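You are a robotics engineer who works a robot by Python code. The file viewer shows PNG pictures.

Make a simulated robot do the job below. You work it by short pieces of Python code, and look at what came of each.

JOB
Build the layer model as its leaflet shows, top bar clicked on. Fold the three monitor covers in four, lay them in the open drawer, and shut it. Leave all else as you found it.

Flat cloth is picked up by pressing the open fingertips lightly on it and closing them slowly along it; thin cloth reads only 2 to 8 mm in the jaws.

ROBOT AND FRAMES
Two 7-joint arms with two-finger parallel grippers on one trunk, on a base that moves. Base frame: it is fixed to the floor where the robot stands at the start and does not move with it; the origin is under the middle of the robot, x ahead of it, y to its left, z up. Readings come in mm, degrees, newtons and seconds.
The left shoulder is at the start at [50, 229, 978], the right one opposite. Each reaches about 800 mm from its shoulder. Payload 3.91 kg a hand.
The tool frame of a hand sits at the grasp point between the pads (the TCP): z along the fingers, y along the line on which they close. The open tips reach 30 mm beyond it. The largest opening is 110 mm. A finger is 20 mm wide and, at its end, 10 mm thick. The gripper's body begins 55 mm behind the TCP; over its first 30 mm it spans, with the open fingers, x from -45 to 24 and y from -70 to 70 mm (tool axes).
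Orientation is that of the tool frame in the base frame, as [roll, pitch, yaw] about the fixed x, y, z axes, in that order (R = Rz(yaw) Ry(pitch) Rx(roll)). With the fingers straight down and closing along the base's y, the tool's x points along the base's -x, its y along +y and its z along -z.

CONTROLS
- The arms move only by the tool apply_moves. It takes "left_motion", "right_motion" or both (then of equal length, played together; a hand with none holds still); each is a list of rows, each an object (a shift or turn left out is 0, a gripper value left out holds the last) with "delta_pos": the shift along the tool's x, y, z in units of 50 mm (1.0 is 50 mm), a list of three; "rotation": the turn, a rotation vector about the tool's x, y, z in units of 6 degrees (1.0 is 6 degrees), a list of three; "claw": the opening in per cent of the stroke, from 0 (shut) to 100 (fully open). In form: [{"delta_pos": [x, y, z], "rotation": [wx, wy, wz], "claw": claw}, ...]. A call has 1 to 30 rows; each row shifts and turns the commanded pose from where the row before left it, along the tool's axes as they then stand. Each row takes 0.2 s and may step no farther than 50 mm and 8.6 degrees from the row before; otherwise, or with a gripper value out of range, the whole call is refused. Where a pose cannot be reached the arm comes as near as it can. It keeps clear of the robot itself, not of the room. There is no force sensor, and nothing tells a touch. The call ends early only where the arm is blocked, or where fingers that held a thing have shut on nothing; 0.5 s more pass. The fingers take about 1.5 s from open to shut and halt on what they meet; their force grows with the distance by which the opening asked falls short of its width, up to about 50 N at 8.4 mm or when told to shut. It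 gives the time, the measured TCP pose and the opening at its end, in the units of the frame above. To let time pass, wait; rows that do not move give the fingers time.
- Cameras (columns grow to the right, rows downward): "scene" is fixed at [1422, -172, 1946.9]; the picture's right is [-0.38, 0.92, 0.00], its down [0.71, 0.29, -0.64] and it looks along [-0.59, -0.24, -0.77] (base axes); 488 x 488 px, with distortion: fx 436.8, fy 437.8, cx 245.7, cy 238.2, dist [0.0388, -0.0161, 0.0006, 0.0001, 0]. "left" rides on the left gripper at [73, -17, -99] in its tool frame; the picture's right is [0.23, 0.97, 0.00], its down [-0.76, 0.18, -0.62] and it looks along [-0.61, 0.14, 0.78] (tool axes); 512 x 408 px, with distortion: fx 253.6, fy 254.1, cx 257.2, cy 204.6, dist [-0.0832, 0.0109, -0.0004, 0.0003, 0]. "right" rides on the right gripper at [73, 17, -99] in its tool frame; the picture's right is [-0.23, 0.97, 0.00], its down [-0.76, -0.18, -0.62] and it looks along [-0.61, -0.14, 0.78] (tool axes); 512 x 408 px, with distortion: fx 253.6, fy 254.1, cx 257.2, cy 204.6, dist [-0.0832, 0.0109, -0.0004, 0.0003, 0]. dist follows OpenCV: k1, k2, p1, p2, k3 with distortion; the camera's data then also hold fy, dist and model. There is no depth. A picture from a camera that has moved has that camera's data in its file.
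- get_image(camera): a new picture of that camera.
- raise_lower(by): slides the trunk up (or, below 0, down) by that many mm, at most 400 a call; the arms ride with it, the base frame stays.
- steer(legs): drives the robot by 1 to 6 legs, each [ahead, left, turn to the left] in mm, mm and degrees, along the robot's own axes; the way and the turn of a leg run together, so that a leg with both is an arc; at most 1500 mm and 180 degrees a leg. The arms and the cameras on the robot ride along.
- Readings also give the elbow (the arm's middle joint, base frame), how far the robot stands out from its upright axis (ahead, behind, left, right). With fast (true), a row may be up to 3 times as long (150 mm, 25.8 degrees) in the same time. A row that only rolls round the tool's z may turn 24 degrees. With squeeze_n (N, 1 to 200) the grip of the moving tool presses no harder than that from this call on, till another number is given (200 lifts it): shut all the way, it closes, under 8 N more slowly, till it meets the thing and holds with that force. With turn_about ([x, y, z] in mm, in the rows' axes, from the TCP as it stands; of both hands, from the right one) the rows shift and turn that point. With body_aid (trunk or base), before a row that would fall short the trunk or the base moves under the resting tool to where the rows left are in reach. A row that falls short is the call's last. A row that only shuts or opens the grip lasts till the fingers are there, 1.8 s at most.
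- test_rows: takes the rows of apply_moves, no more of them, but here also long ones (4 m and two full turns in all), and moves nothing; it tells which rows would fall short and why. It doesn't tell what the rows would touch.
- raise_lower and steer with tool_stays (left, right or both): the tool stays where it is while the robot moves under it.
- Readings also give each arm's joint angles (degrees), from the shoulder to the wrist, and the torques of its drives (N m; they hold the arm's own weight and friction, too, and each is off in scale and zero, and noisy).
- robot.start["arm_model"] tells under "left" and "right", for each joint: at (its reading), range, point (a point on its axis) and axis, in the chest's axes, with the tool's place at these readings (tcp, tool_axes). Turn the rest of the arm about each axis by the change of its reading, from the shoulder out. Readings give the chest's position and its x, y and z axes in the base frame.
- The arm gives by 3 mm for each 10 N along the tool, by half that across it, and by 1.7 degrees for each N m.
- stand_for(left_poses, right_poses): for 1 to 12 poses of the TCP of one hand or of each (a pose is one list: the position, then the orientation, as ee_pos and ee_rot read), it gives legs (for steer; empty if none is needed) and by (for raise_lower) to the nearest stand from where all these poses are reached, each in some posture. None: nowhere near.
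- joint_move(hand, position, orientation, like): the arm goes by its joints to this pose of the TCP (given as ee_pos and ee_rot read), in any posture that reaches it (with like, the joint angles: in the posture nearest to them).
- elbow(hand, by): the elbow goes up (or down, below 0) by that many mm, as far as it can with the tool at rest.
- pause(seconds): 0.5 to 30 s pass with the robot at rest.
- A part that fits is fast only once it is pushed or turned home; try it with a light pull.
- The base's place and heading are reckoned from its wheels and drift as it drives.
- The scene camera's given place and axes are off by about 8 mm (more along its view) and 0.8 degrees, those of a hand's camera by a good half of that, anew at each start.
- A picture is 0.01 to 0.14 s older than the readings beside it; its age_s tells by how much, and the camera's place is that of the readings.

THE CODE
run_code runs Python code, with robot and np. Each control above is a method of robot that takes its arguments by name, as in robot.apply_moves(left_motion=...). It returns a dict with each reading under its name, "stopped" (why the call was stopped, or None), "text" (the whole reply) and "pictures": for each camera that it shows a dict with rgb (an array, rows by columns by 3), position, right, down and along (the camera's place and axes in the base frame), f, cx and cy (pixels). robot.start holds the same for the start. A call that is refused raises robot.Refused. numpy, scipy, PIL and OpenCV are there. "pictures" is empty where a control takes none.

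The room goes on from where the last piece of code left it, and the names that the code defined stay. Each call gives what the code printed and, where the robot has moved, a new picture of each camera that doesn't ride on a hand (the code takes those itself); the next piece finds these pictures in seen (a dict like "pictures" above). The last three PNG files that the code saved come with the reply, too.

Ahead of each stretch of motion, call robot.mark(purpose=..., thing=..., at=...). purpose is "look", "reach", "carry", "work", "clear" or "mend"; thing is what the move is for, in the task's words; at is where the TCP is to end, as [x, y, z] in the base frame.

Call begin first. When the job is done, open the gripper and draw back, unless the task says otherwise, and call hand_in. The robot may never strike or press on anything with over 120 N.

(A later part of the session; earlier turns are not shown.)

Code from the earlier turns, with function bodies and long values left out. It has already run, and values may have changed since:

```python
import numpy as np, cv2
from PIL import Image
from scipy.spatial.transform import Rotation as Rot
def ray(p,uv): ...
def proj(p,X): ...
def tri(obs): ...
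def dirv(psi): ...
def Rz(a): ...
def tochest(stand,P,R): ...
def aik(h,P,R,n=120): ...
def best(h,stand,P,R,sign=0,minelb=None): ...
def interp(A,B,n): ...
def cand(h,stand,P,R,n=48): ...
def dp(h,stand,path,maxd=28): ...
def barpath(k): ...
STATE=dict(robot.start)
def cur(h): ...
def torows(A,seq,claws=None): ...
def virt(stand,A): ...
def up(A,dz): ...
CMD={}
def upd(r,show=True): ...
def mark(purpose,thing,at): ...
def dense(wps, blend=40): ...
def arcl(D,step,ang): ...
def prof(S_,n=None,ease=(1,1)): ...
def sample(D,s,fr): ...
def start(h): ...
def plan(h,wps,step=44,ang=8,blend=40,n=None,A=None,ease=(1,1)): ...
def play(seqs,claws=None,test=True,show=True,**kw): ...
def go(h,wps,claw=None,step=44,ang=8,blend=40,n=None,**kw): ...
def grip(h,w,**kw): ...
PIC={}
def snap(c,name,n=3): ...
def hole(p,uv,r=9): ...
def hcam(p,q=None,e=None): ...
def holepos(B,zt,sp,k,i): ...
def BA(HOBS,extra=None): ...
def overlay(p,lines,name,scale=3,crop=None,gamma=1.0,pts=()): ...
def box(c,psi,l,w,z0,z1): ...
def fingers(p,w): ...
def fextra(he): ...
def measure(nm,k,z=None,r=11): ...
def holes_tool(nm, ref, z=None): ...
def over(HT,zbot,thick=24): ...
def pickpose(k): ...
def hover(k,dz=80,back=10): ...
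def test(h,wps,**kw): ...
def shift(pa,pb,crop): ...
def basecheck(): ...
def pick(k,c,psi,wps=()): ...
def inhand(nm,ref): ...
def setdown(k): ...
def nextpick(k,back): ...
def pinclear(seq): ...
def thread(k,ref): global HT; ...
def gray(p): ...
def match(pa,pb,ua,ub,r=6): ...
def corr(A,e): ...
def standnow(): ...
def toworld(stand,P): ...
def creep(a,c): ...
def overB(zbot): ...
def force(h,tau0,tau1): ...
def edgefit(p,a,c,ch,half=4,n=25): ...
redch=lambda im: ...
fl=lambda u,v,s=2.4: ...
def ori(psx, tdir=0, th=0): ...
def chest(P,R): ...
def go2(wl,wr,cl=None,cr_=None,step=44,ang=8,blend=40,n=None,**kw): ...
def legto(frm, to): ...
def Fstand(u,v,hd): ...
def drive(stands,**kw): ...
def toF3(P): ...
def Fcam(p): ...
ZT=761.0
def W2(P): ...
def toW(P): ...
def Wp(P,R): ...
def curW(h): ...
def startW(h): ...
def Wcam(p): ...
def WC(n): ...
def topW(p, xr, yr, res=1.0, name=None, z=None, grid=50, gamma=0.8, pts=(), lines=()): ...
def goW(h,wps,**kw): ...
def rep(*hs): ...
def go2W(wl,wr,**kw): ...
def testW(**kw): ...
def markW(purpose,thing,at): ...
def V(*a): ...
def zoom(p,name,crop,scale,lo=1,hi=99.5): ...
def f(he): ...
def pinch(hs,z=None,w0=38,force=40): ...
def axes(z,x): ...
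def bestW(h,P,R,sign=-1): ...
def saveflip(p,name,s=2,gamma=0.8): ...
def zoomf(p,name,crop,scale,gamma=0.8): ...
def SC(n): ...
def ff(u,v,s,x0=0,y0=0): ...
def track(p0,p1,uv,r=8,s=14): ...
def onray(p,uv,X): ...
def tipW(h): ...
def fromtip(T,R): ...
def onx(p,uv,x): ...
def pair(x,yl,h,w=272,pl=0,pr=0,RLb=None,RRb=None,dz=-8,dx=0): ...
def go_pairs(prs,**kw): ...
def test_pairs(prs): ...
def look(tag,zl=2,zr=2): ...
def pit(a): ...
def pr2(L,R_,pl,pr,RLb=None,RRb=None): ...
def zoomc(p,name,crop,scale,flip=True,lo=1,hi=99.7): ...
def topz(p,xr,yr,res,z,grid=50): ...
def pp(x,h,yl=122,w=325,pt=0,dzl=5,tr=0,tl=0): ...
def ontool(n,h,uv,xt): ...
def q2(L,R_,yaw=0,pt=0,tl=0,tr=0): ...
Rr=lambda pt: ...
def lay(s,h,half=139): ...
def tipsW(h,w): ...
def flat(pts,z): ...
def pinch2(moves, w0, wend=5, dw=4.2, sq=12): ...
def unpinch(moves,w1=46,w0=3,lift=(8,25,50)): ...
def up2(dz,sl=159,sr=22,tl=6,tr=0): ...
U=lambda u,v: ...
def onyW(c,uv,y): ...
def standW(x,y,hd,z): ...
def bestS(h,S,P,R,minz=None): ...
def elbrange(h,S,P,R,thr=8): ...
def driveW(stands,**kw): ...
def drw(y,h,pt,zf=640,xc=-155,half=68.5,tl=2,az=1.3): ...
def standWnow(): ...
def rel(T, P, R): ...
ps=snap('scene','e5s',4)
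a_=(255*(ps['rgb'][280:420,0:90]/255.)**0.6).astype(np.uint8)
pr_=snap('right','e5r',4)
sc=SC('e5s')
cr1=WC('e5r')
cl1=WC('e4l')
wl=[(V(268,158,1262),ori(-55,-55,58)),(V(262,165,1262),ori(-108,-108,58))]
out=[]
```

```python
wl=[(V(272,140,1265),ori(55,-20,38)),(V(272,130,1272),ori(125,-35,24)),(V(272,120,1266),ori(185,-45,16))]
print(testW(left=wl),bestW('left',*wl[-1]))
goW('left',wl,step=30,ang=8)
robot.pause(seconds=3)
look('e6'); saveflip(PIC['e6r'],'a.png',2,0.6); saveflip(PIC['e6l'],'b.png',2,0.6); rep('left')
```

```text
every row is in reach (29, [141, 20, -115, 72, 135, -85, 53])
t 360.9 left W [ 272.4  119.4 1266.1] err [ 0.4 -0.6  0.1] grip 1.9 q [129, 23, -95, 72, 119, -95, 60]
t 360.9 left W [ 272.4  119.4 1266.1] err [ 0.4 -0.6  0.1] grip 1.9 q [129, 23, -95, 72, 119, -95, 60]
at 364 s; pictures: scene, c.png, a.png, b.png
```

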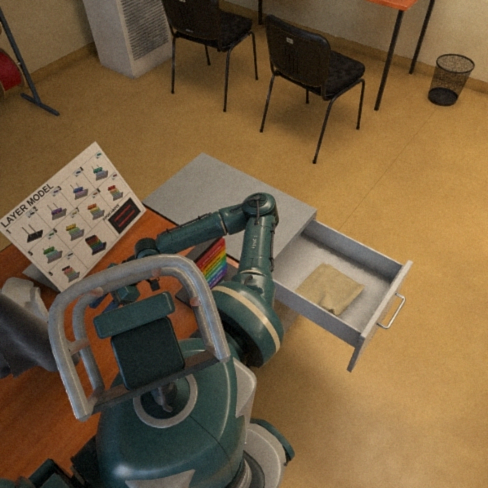

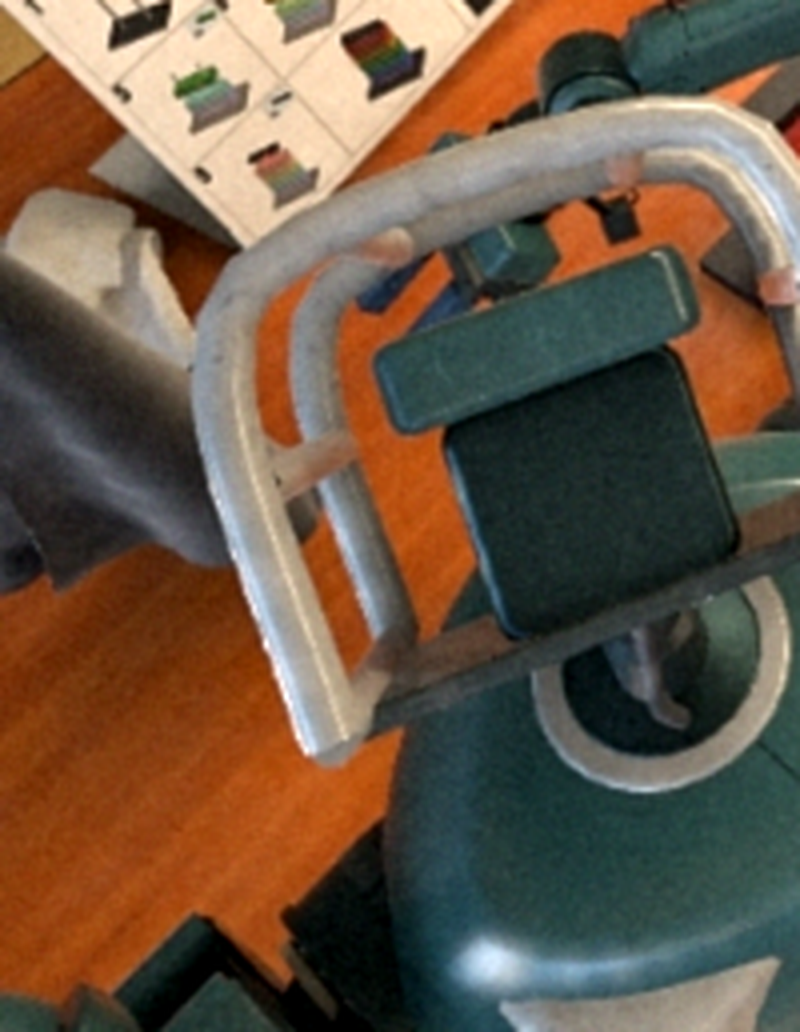

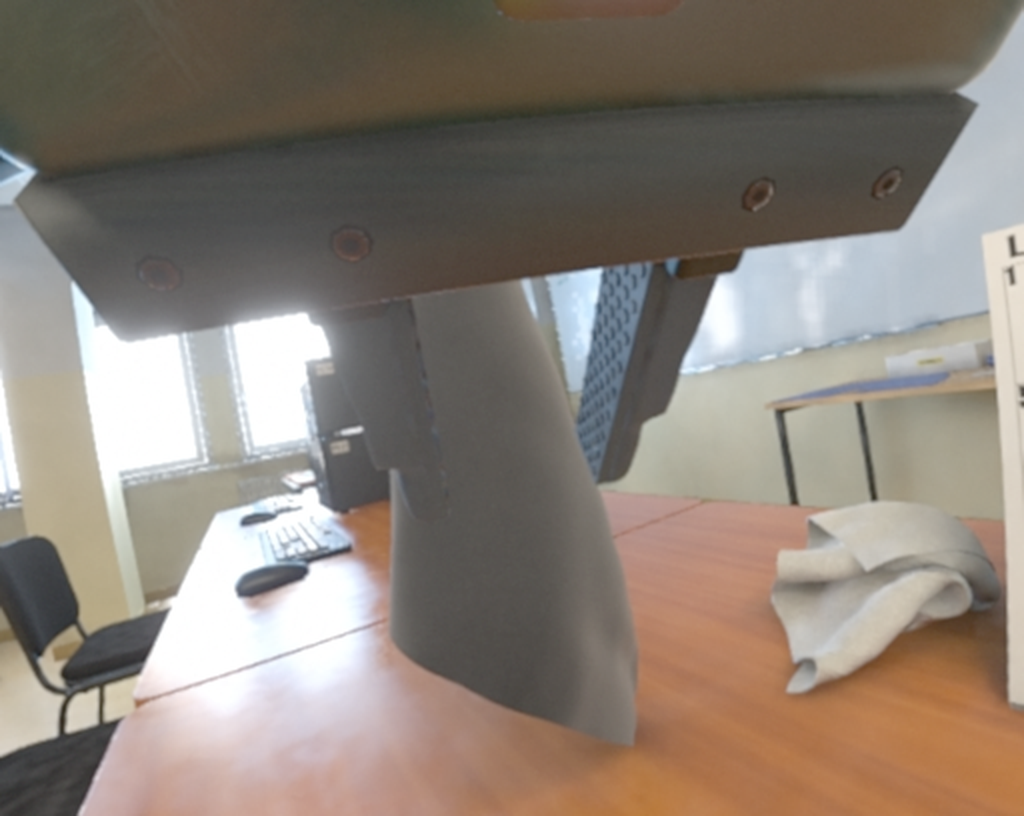

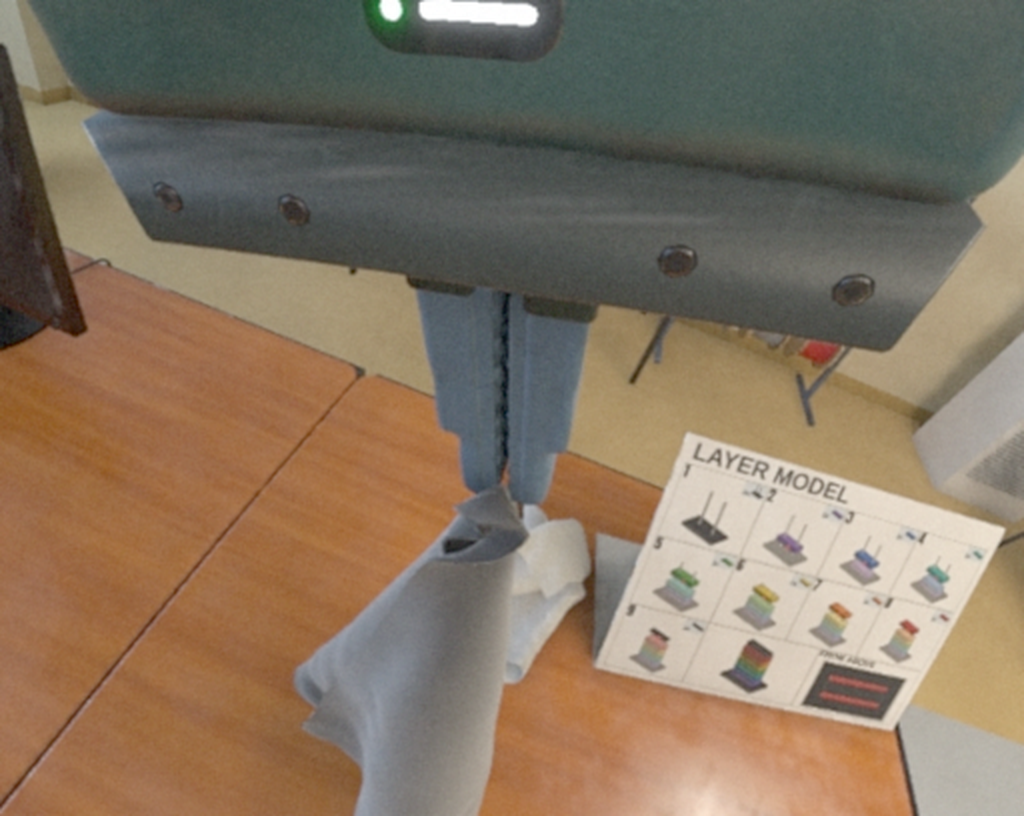

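```python
ps=snap('scene','e7s',4); pl_=snap('left','e7l',4)
a_=(255*(ps['rgb'][280:400,0:90]/255.)**0.55).astype(np.uint8); Image.fromarray(a_).resize((720,960),Image.LANCZOS).save('a.png')
zoomf(pl_,'b.png',(135,235,285,408),6,0.9)
sc=SC('e7s'); cl1=WC('e7l'); cr1=WC('e6r')
print('corner',tri([(cl1,ff(303,728,2)),(sc,(14,378))]))
print('bottom',tri([(cr1,ff(633,745,2)),(sc,(78,364))]))
print(tipW('left'),tipW('right'))
```

```text
corner (array([255.3, 184. , 913.4]), [array([1.4, 1.4]), array([ 1.3, -0.6])])
bottom (array([278.1,  50.3, 757. ]), [array([ 13.5, -16.6]), array([-4.7, -6.2])])
[ 277.8  114.2 1237.2] [208.1 -42.8 946.5]
at 364 s; pictures: a.png, b.png
```

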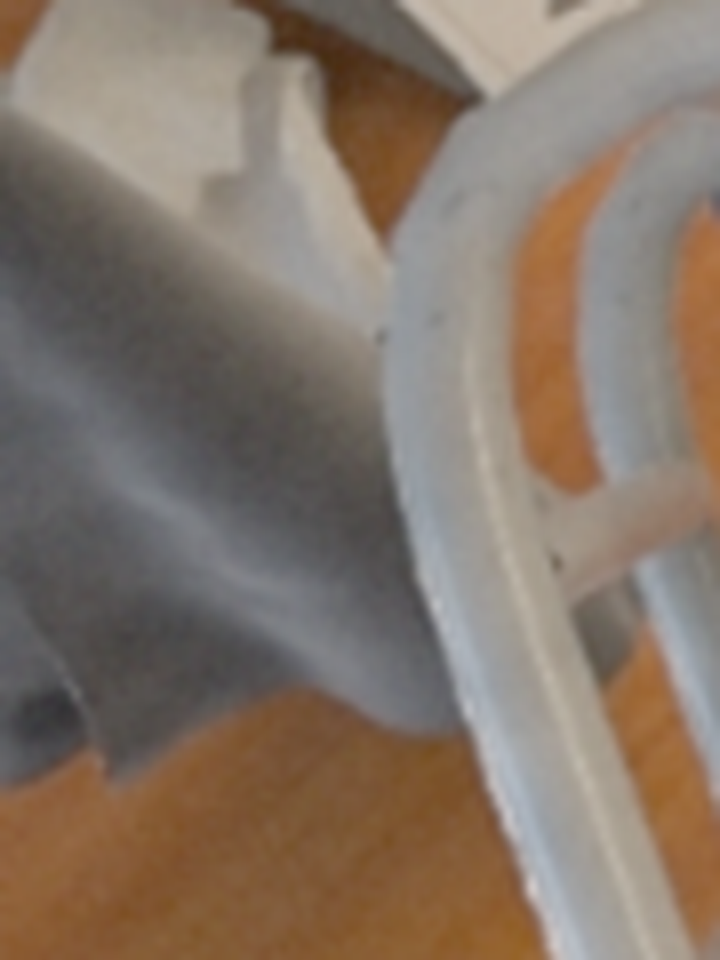

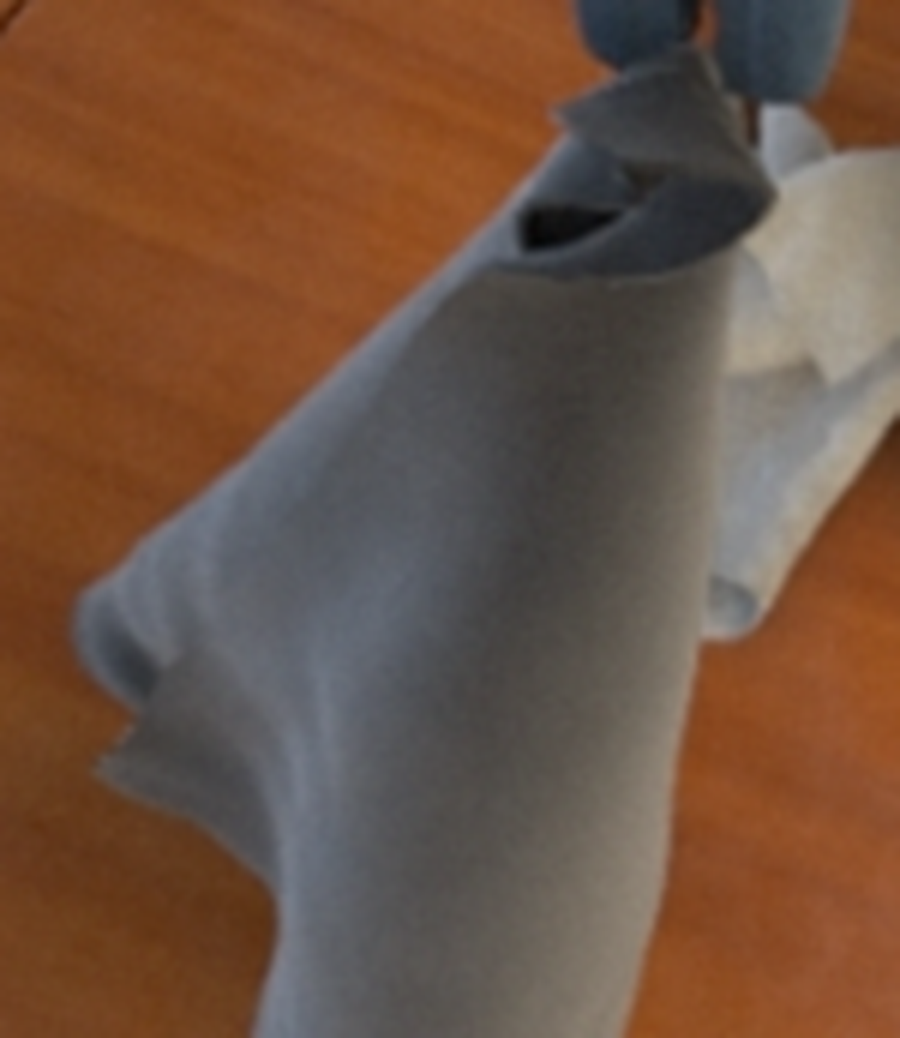

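```python
wl=[(V(292,128,1272),ori(235,-45,18)),(V(312,135,1270),ori(285,-45,20))]
wr=[(V(165,-20,955),ori(230,50,52)),(V(160,35,945),ori(212,32,52))]
print(testW(left=wl),bestW('left',*wl[-1]),testW(right=wr),bestW('right',*wr[-1]))
markW('reach','dark monitor cover: neighbouring corner',(250,90,925))
go2W(wl,wr,step=24,ang=7)
robot.pause(seconds=3)
look('e8'); saveflip(PIC['e8r'],'a.png',2,0.6); saveflip(PIC['e8l'],'b.png',2,0.7); rep('left')
```

```text
every row is in reach (26, [139, 19, -118, 65, 136, -83, 146]) every row is in reach (8, [119, 12, -137, 136, 16, -57, 128])
t 368.0 left W [ 312.4  134.7 1270.2] err [ 0.4 -0.3  0.2] grip 1.9 q [134, 21, -108, 64, 128, -87, 149]
t 368.0 right W [160.1  35.  944.3] err [ 0.1  0.  -0.7] grip 40.0 q [67, 34, -90, 136, 19, -75, 72]
t 368.0 left W [ 312.4  134.7 1270.2] err [ 0.4 -0.3  0.2] grip 1.9 q [134, 21, -108, 64, 128, -87, 149]
at 371 s; pictures: scene, c.png, a.png, b.png
```

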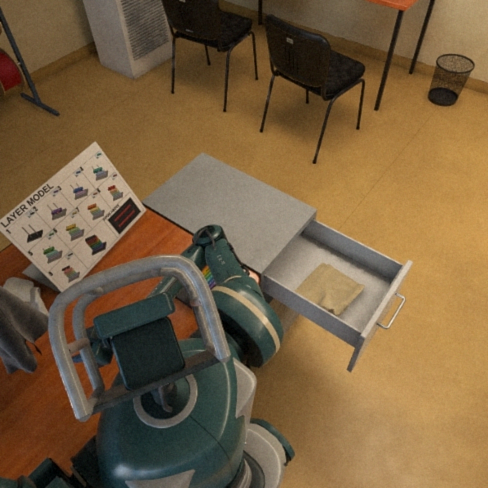

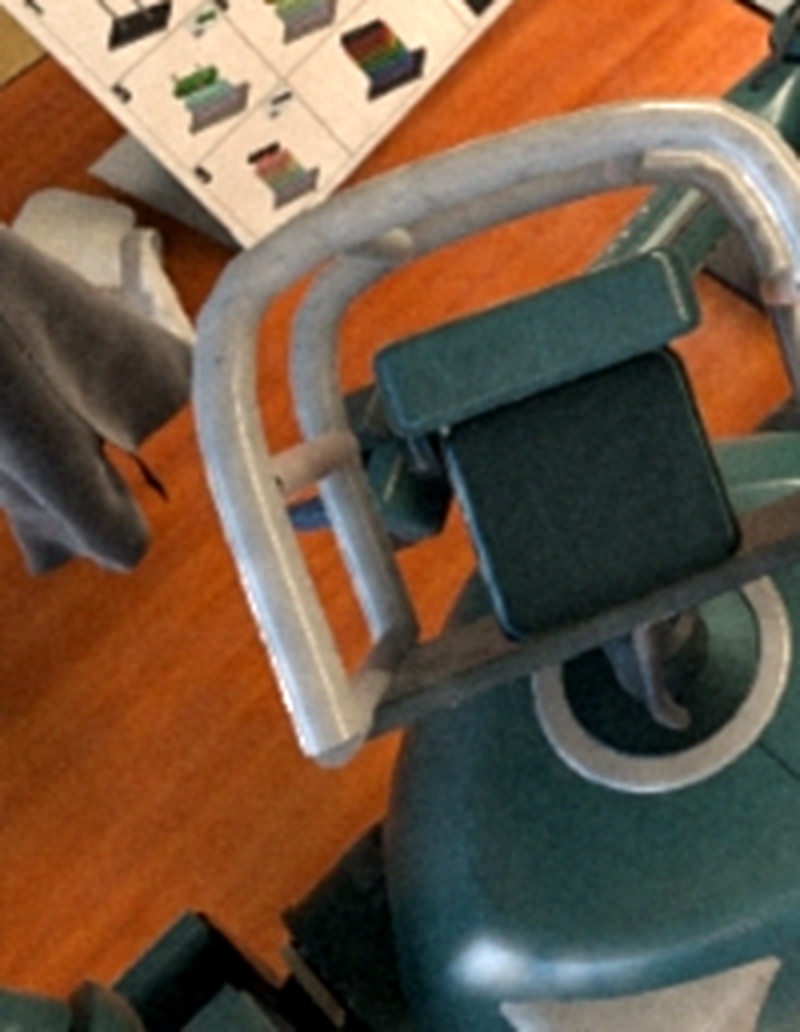

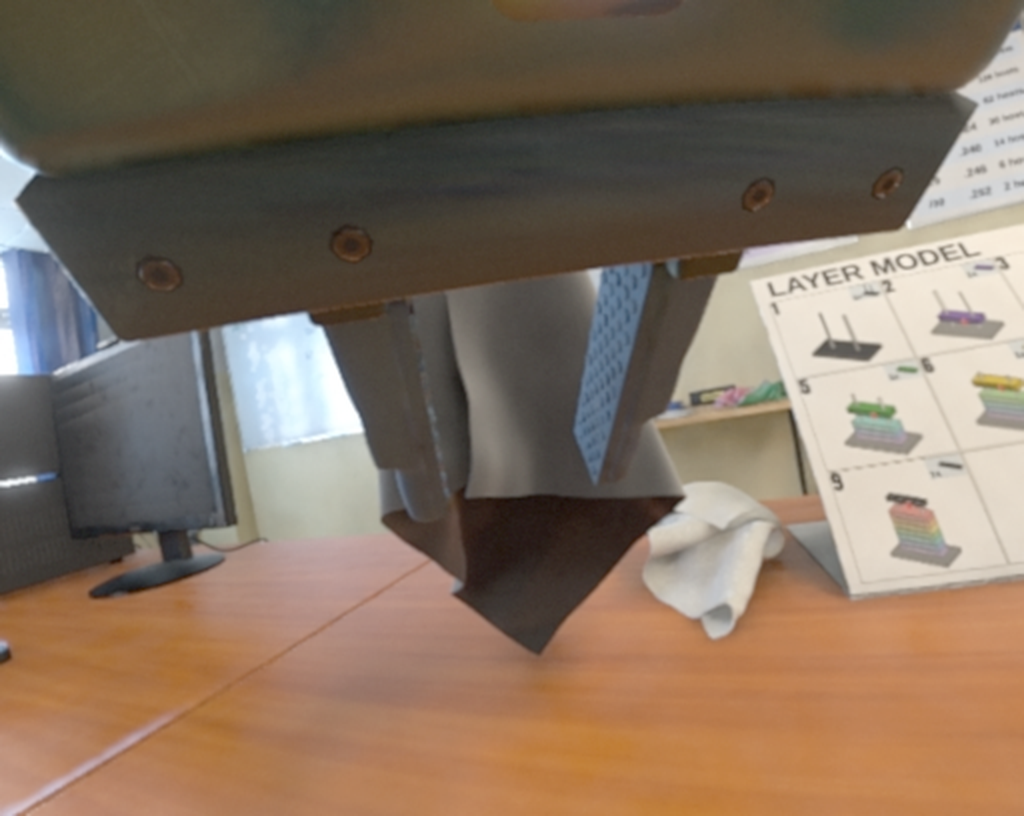

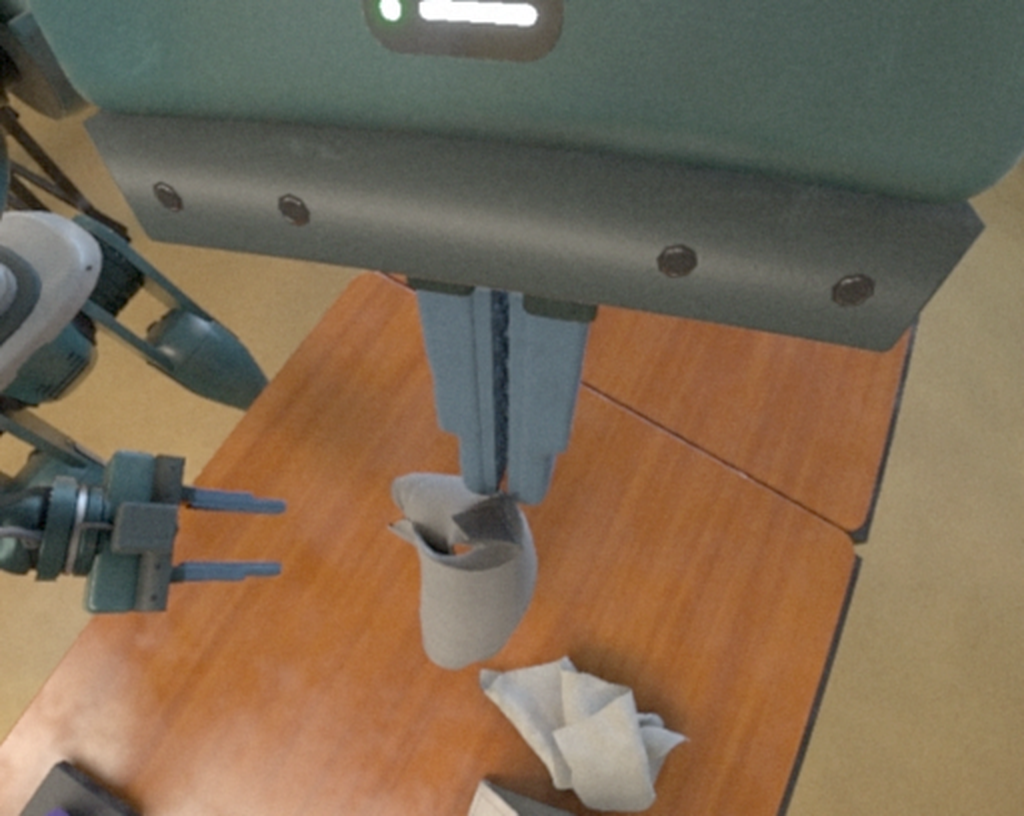

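```python
ps=snap('scene','e9s',3); pl_=snap('left','e9l',3); pr_=snap('right','e9r',3)
zoomf(pl_,'b.png',(180,225,280,345),8,1.0); zoomf(pr_,'a.png',(180,135,350,335),5,0.7)
sc=SC('e9s'); cl1=WC('e9l'); cr1=WC('e9r')
X,res_=tri([(cl1,ff(388,526,2)),(cr1,ff(467,497,2))]); print('corner',X,res_,proj(sc,X))
def epi(cA,uvA,cB,ts):
    for t in ts:
        X=np.array(cA['position'])+ray(cA,ff(*uvA,2))*t; q=proj(cB,X)[0]; print(uvA,X.round(),((511-q[0])*2).round(),((407-q[1])*2).round())
epi(cr1,(520,497),cl1,range(230,290,10)); epi(cr1,(683,495),cl1,range(230,290,15)); epi(cr1,(468,400),cl1,range(230,290,15)); epi(cr1,(455,497),cl1,range(220,290,15))
```

```text
corner [244.6 104.6 908.7] [array([ 0. , -0.8]), array([ 1.6, -0.1])] [[ 46.3 355.6]]
(520, 497) [252.  80. 905.] 380.0 555.0
(520, 497) [261.  85. 903.] 391.0 556.0
(520, 497) [270.  89. 901.] 402.0 557.0
(520, 497) [279.  93. 899.] 413.0 558.0
(520, 497) [288.  97. 898.] 424.0 559.0
(520, 497) [297. 101. 896.] 435.0 560.0
(683, 495) [269.  13. 895.] 356.0 633.0
(683, 495) [284.  14. 892.] 372.0 639.0
(683, 495) [298.  16. 888.] 387.0 646.0
(683, 495) [313.  18. 885.] 402.0 652.0
(468, 400) [248.  96. 952.] 379.0 534.0
(468, 400) [262. 103. 952.] 397.0 534.0
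(468, 400) [275. 110. 952.] 415.0 535.0
(468, 400) [288. 117. 953.] 433.0 535.0
(455, 497) [231. 101. 912.] 372.0 523.0
(455, 497) [244. 109. 909.] 389.0 523.0
(455, 497) [256. 116. 907.] 405.0 522.0
(455, 497) [269. 124. 905.] 422.0 522.0
(455, 497) [281. 132. 903.] 438.0 522.0
at 371 s; pictures: b.png, a.png
```

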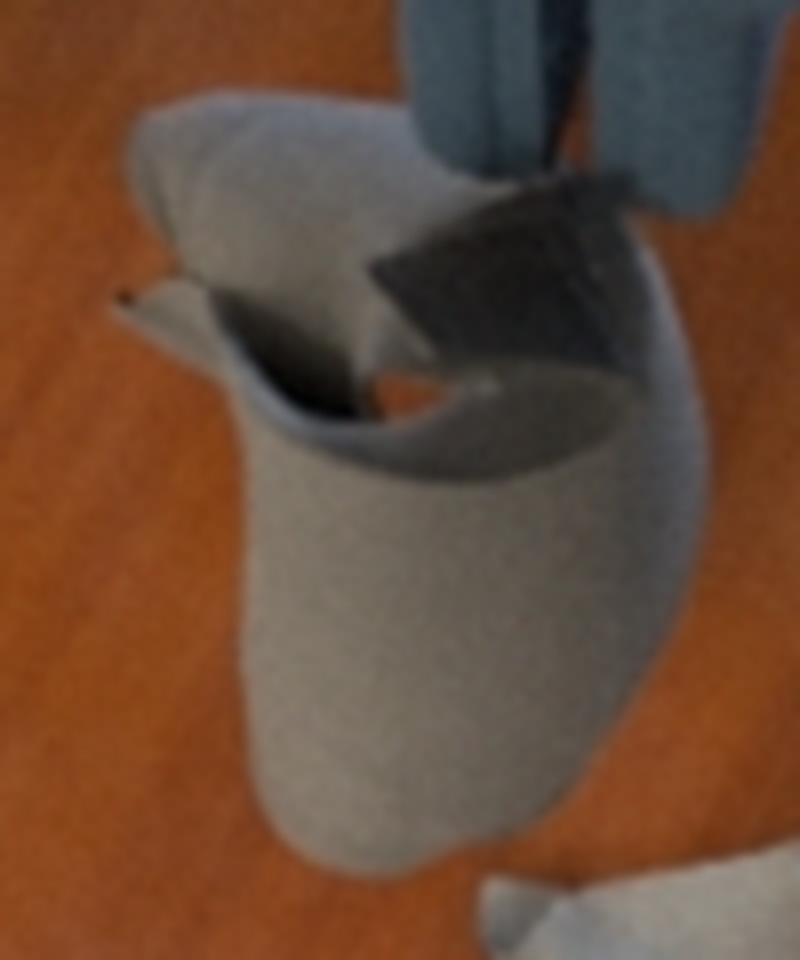

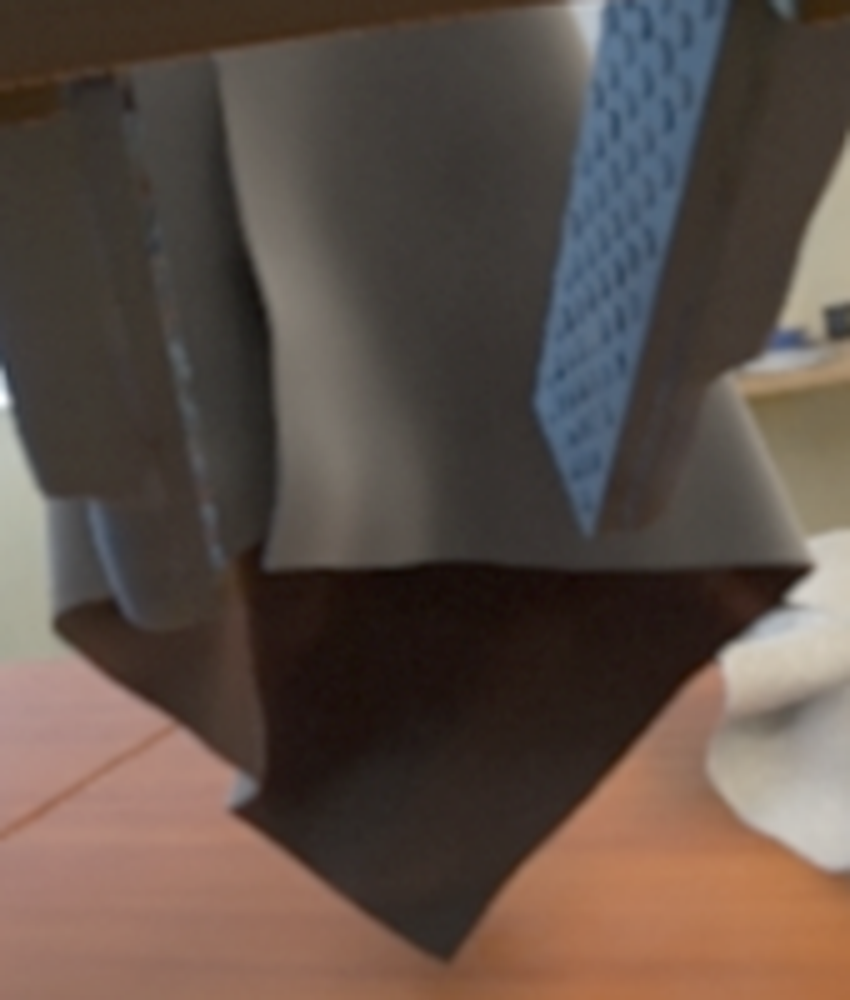

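```python
def boxd(P,lo=V(103,-442,761),hi=V(147,-302,966)): return np.linalg.norm(np.maximum(0,np.maximum(lo-P,P-hi)))
def armclear(h='right'):
    E=toW(STATE[h+'_elbow']); P,R=curW(h); Wr=P-R[:,2]*135-0; x,y,hd=standWnow(); S=V(x,y,STATE['chest position'][2])+Rz(hd)@V(50,229 if h=='left' else -229,0)
    return E.round(),round(min([boxd(E*(1-t)+Q*t) for Q in (S,Wr) for t in np.linspace(0,1,11)]))
print(armclear())
Kc=V(244.6,104.6,908.7)
def elbs(h,P,R):
    S=standnow(); Pc,Rr_=tochest(S,*Wp(P,R)); Q,M,El,Wc=aik(h,Pc,Rr_); ok=(M>3)&(Q[:,5]<0)
    Ew=np.array([toW(Rz(S[2])@x+V(S[0],S[1],S[3])) for x in El[ok]]); return Ew[np.argsort(Ew[:,2])][::max(1,len(Ew)//5)].round()
for az,th in [(12,52),(12,70),(12,82),(20,75),(5,70)]:
    T=Kc+V(34,-4,14); Pp,Rp=fromtip(T,ori(az+180,az,th))
    print(az,th,bestW('right',Pp,Rp),testW(right=[(Pp-60*Rp[:,2],Rp),(Pp,Rp)])[:150])
print(elbs('right',*fromtip(T,ori(195,15,72))))
```

```text
(array([  60., -344., 1045.]), 88)
12 52 (35, [84, 12, -101, 108, 28, -80, 95]) every row is in reach
12 70 (33, [51, 14, -83, 110, -14, -82, 77]) every row is in reach
12 82 (35, [53, 15, -92, 108, -30, -80, 88]) every row is in reach
20 75 (32, [81, 14, -115, 112, -8, -77, 109]) every row is in reach
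5 70 (27, [48, 9, -80, 107, -19, -88, 76]) every row is in reach
[[-123. -128.  849.]
 [ -70. -181.  859.]
 [  20. -240.  921.]
 [  97. -251. 1033.]
 [ 129. -200. 1155.]
 [ 103. -104. 1250.]]
at 371 s; pictures: scene
```

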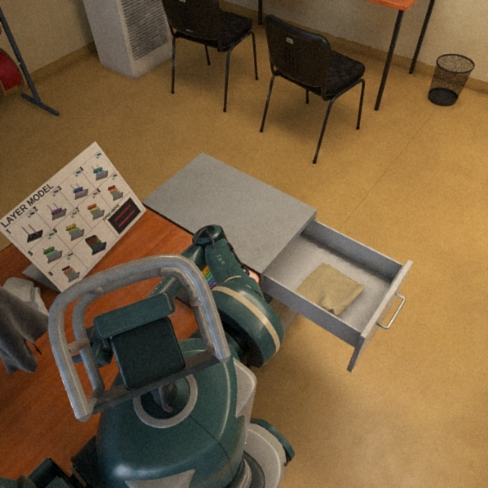

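```python
r=robot.elbow(hand='right',by=90); upd(r,False); CMD.pop('right',None); print(armclear())
Rg=ori(192,12,72); T=Kc+V(34,-4,14)
goW('right',[fromtip(T-62*Rg[:,2],Rg)],step=26,ang=6); print(armclear())
robot.pause(seconds=0.5)
pl_=snap('left','e10l',3); pr_=snap('right','e10r',3); zoomf(pl_,'b.png',(120,225,280,345),6,1.0); saveflip(pr_,'a.png',2,0.6)
```

```text
(array([  90., -328., 1139.]), 156)
t 374.2 right W [192.8  82.4 951.4] err [-0.2 -0.   0.3] grip 40.0 q [78, 11, -110, 122, -2, -97, 106]
(array([ 117., -230., 1082.]), 137)
at 375 s; pictures: scene, b.png, a.png
```

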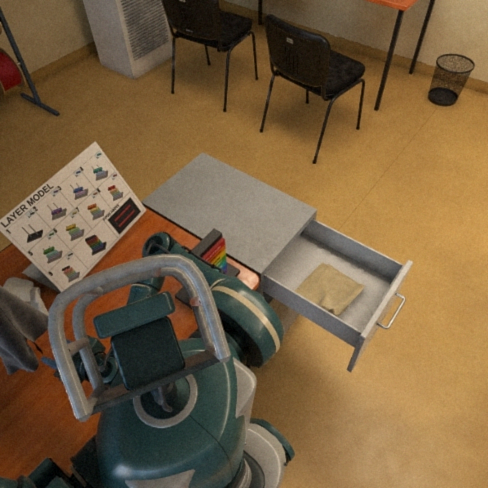

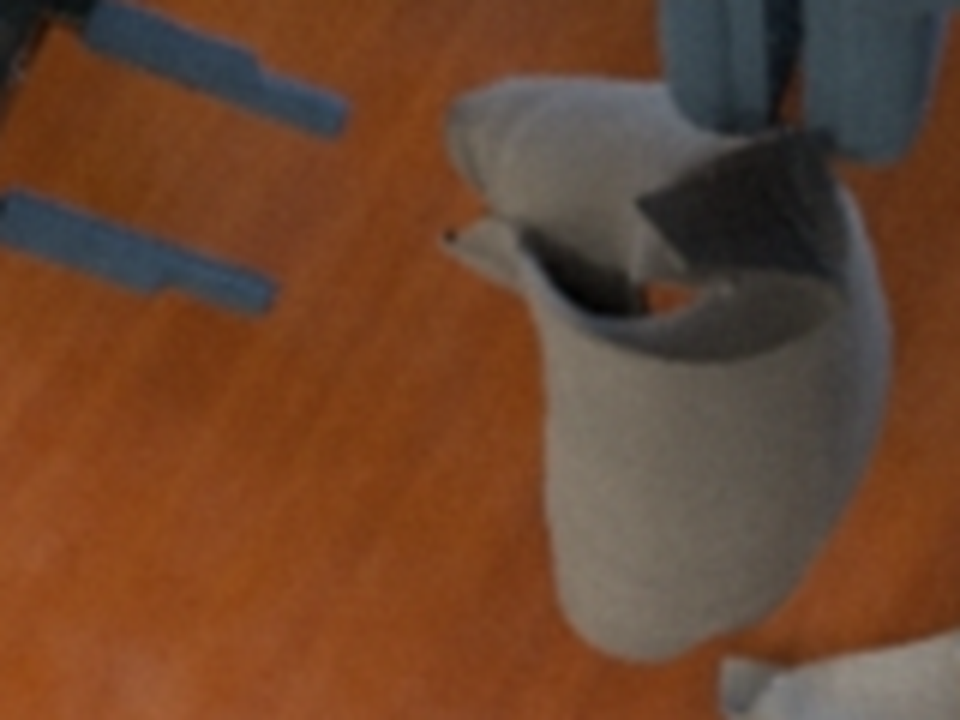

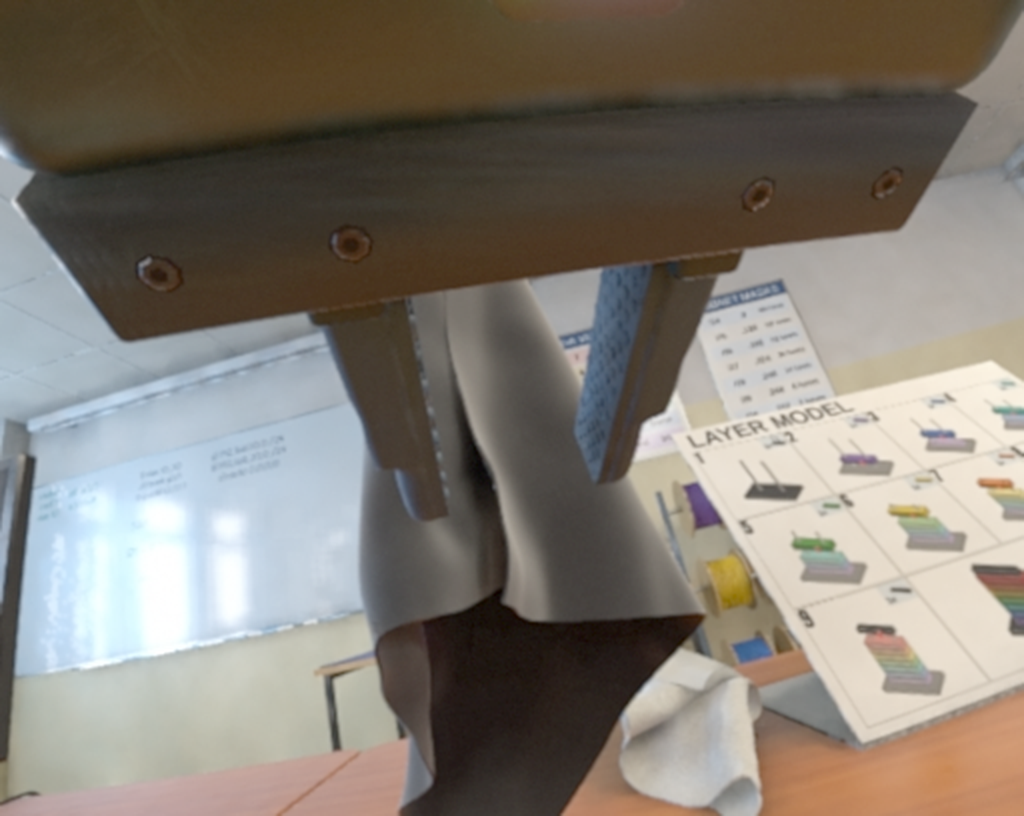

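```python
cA,cB=WC('e9r'),WC('e10r'); P,R=curW('right')
X,res_=tri([(cA,ff(467,497,2)),(cB,ff(500,601,2))]); print(X,res_,(X-P)@R)
X2,res_=tri([(WC('e10l'),ff(444,238,6,120,225)),(cB,ff(500,601,2))]); print(X2,res_,(X2-P)@R)
for uv in [(530,621),(560,622),(507,560),(495,490),(470,602),(430,620)]:
    print(uv,[((np.array(cB['position'])+ray(cB,ff(*uv,2))*t-P)@R).round() for t in (170,185,200)])
```

```text
[247.1 104.6 908.5] [array([0.2, 0.3]), array([-0.2, -0.4])] [23.1 10.1 68.2]
[245.6 104.1 908.7] [array([-0.1,  0.2]), array([-0.5,  0.1])] [23.3  9.9 66.6]
(530, 621) [array([32.,  3., 66.]), array([28.,  1., 81.]), array([24., -0., 95.])]
(560, 622) [array([34., -6., 66.]), array([31., -9., 80.]), array([ 27., -11.,  95.])]
(507, 560) [array([13.,  5., 61.]), array([ 7.,  4., 74.]), array([ 2.,  3., 88.])]
(495, 490) [array([-8.,  5., 51.]), array([-15.,   4.,  64.]), array([-22.,   2.,  77.])]
(470, 602) [array([22., 20., 64.]), array([18., 20., 79.]), array([13., 20., 93.])]
(430, 620) [array([25., 33., 65.]), array([20., 34., 79.]), array([16., 35., 93.])]
at 375 s; pictures: none, as the robot has not moved
```

```python
Pt=P+R@V(6,4,71)
goW('right',[(P+R@V(6,5,25),R),(Pt,R)],claw=30,step=18,blend=10)
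pr_=snap('right','e11r',2); saveflip(pr_,'a.png',2,0.6)
pl_=snap('left','e11l',2); zoomf(pl_,'b.png',(140,225,280,345),7,1.0)
```

```text
t 376.3 right W [256.5 100.4 924.2] err [0.4 0.1 0.3] grip 31.1 q [77, 10, -110, 108, -2, -84, 106]
at 377 s; pictures: scene, a.png, b.png
```

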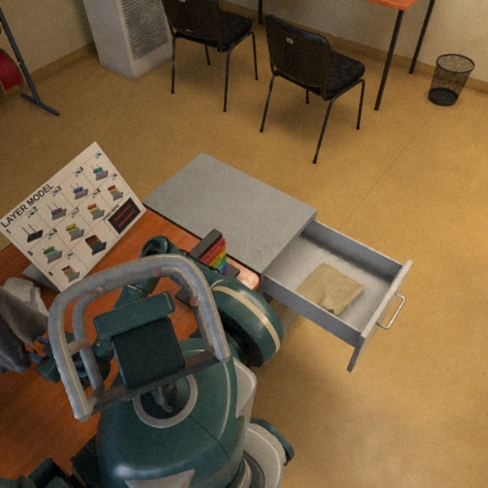

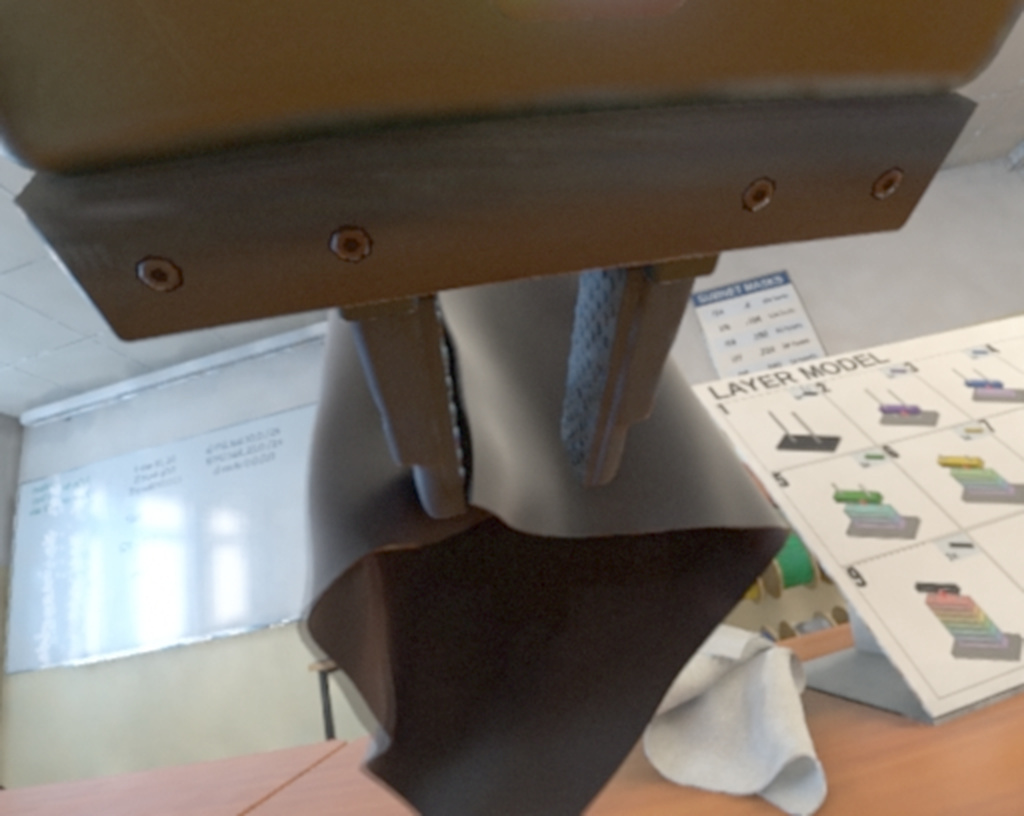

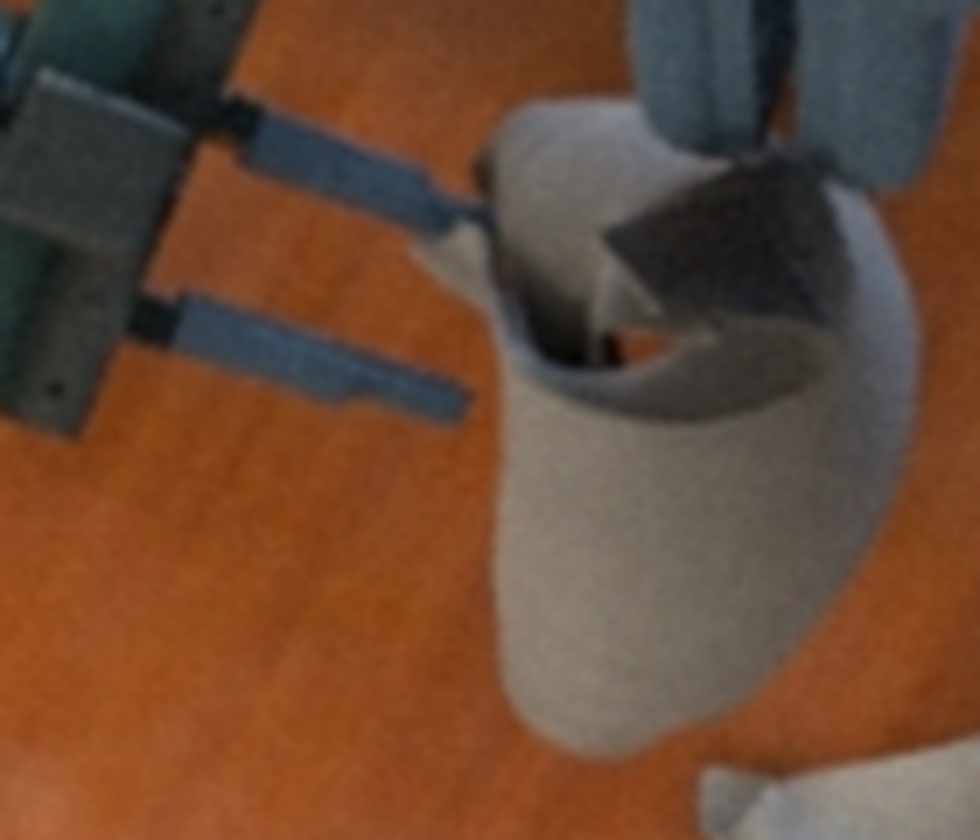

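```python
P,R=curW('right')
X2,res_=tri([(WC('e11l'),ff(412,248,7,140,225)),(WC('e11r'),ff(470,500,2))]); print(X2,res_,(X2-P)@R)
```

```text
[248.5 114.6 904.1] [array([ 0.1, -0.2]), array([ 0.8, -0.1])] [20.6 15.6  1.6]
at 377 s; pictures: none, as the robot has not moved
```

```python
play({'right':[Wp(P+R@V(1,3,3),R),Wp(P+R@V(2,7,6),R),Wp(P+R@V(2,9,7),R)]},{'right':[24,16,8]},show=False,squeeze_n=14)
grip('right',0)
pr_=snap('right','e12r',2); saveflip(pr_,'a.png',2,0.6)
pl_=snap('left','e12l',2); zoomf(pl_,'b.png',(140,225,280,345),7,1.0)
P,R=curW('right'); X2,res_=tri([(WC('e12l'),ff(412,248,7,140,225)),(WC('e12r'),ff(470,500,2))])
```

```text
t 380.1 right [1234.3 -834.1  920.5] err [ 0.4 -0.1  0.4] [-0.1 -0.  -0.1] grip 1.9 q [  77.    8. -110.  105.   -2.  -84.  106.] chest z 1149.8
at 381 s; pictures: scene, a.png, b.png
```

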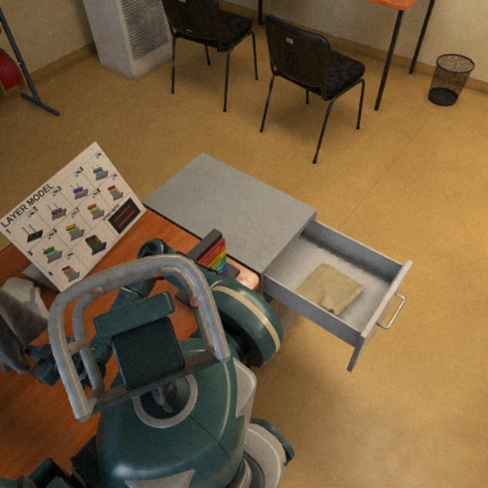

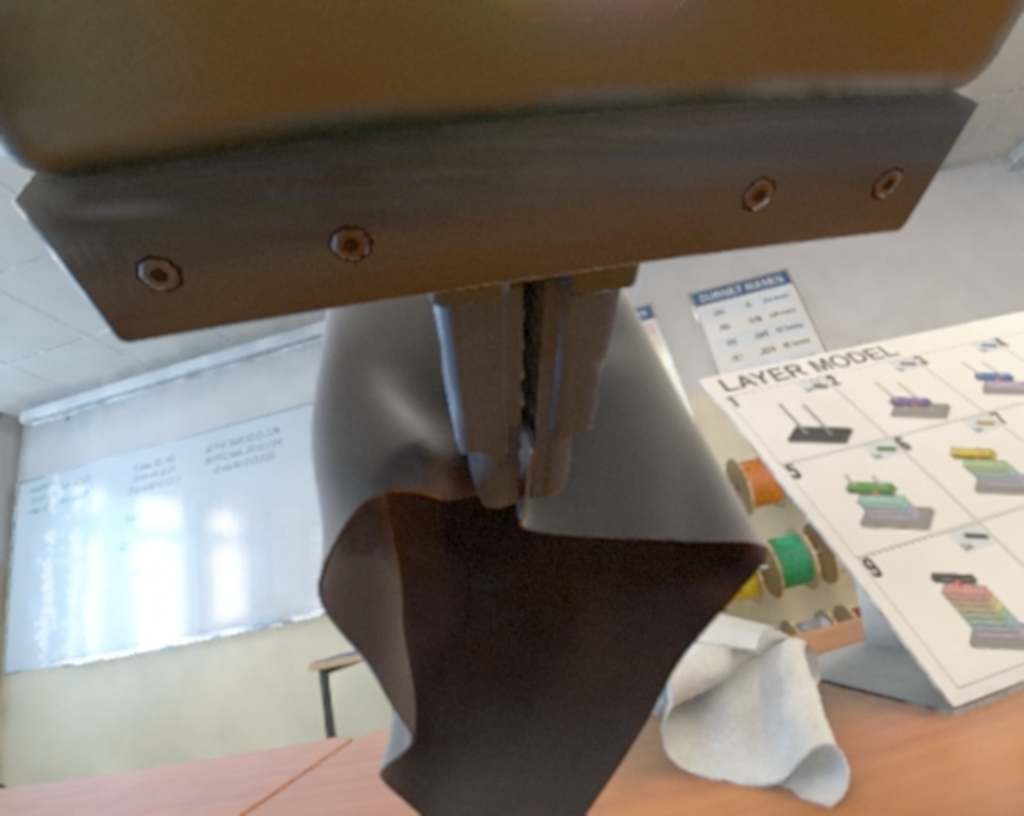

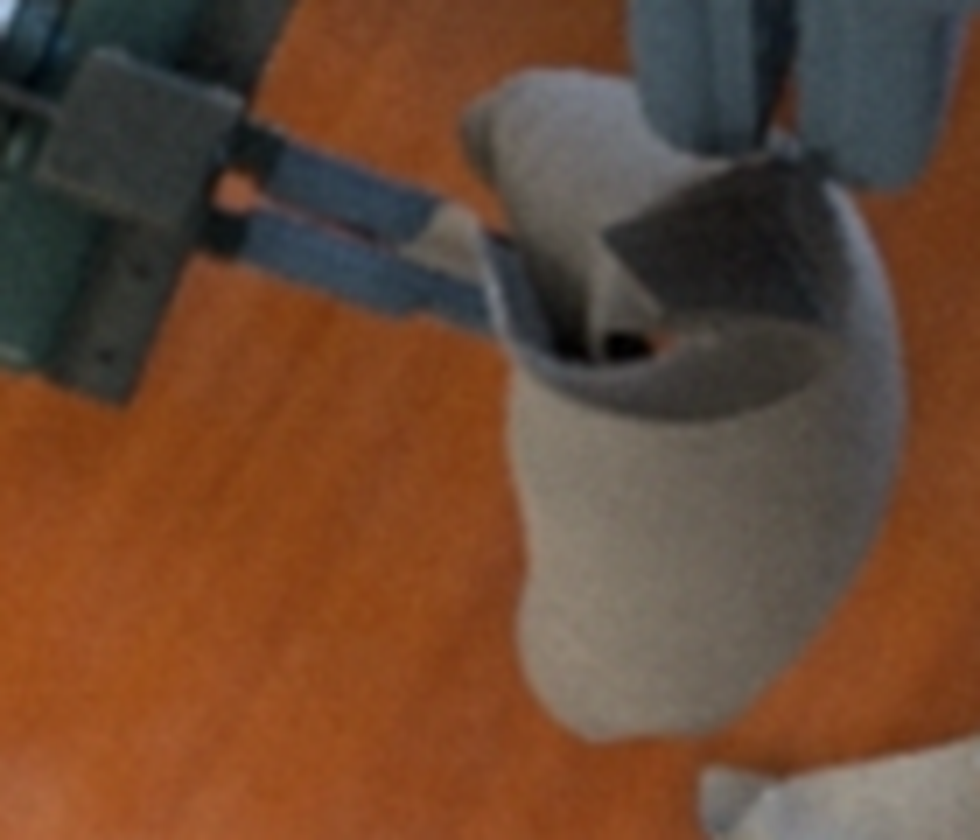

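```python
print(tipW('left'),tipW('right'),np.linalg.norm(tipW('left')-tipW('right')))
al=20; e=dirv(al); n_=dirv(al+90); C0=V(220,58,0)
def oL(pt=0,yaw=0): return Rz(al+yaw)@pit(pt)@ori(135)
def oR(pt=0,tr=20,yaw=0): return Rz(al+yaw)@pit(pt)@ori(-90,-90,tr)
def hp(s,h,pl=0,pr=0,w=325,lat=0,tr=20):
    c=C0+e*s+n_*lat
    return fromtip(c+n_*w/2+V(0,0,ZT+h+5),oL(pl)),fromtip(c-n_*w/2+V(0,0,ZT+h),oR(pr,tr))
R0=curW('right')[1]; sl_=lambda A,B,t:Rot.from_rotvec(t*Rot.from_matrix(B@A.T).as_rotvec()).as_matrix()@A
a,b_=hp(-135,385,-5,5)
tr_path=[(fromtip((215,165,1248),ori(240,-45,18)),fromtip((270,14,968),sl_(R0,b_[1],0.33))),(fromtip((120,167,1228),ori(195,-45,10)),fromtip((216,-97,1066),sl_(R0,b_[1],0.67))),(a,b_)]
path=[hp(-125,345,-5,5),hp(-10,285,0,5),hp(85,225,0,5),hp(105,165,0,10),hp(40,140,5,25),hp(-25,85,5,40),hp(-60,15,0,45)]
print(testW(left=[x for x,_ in tr_path+path],right=[x for _,x in tr_path+path]))
for x,y in tr_path+path: print(x[0].round(),bestW('left',*x),y[0].round(),bestW('right',*y))
print(elbs('right',*path[-1][1]))
```

```text
[ 319.3  127.7 1241.8] [288.4 116.5 910.9] 332.524253351902
every row is in reach
[ 208.  172. 1277.] (25, [145, 35, -108, 90, 131, -88, 115]) [249.   6. 988.] (21, [115, 26, -123, 123, 39, -52, 72])
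[ 116.  171. 1258.] (20, [147, 40, -101, 105, 135, -95, 83]) [ 204.  -99. 1093.] (23, [139, 40, -123, 121, 102, -62, -9])
[  40.  165. 1181.] (22, [143, 41, -99, 122, 142, -91, 55]) [ 143. -132. 1174.] (21, [149, 33, -117, 114, 119, -93, -45])
[  49.  169. 1141.] (18, [122, 43, -84, 126, 130, -96, 64]) [ 152. -129. 1134.] (25, [145, 33, -119, 117, 115, -89, -42])
[ 155.  207. 1081.] (27, [124, 46, -106, 117, 115, -88, 44]) [ 260.  -89. 1074.] (29, [126, 21, -118, 95, 104, -86, -46])
[ 244.  240. 1021.] (33, [117, 43, -114, 101, 108, -81, 29]) [ 350.  -57. 1014.] (30, [110, 9, -116, 68, 98, -84, -56])
[263. 247. 961.] (36, [105, 43, -111, 97, 100, -79, 28]) [366. -51. 954.] (30, [103, 9, -116, 68, 89, -77, -50])
[200. 223. 936.] (28, [90, 48, -95, 116, 83, -85, 45]) [298. -75. 927.] (38, [96, 26, -109, 102, 60, -77, -24])
[138. 201. 881.] (18, [64, 47, -78, 126, 67, -95, 53]) [ 232. -100.  868.] (23, [91, 34, -122, 121, 29, -77, 3])
[108. 190. 811.] (21, [49, 44, -76, 123, 58, -92, 51]) [ 197. -112.  796.] (24, [74, 37, -122, 120, 7, -80, 9])
[[-217. -192.  841.]
 [-189. -252.  848.]
 [-145. -313.  872.]
 [ -53. -374.  944.]
 [  37. -371. 1040.]
 [ 102. -304. 1133.]]
at 381 s; pictures: scene
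```

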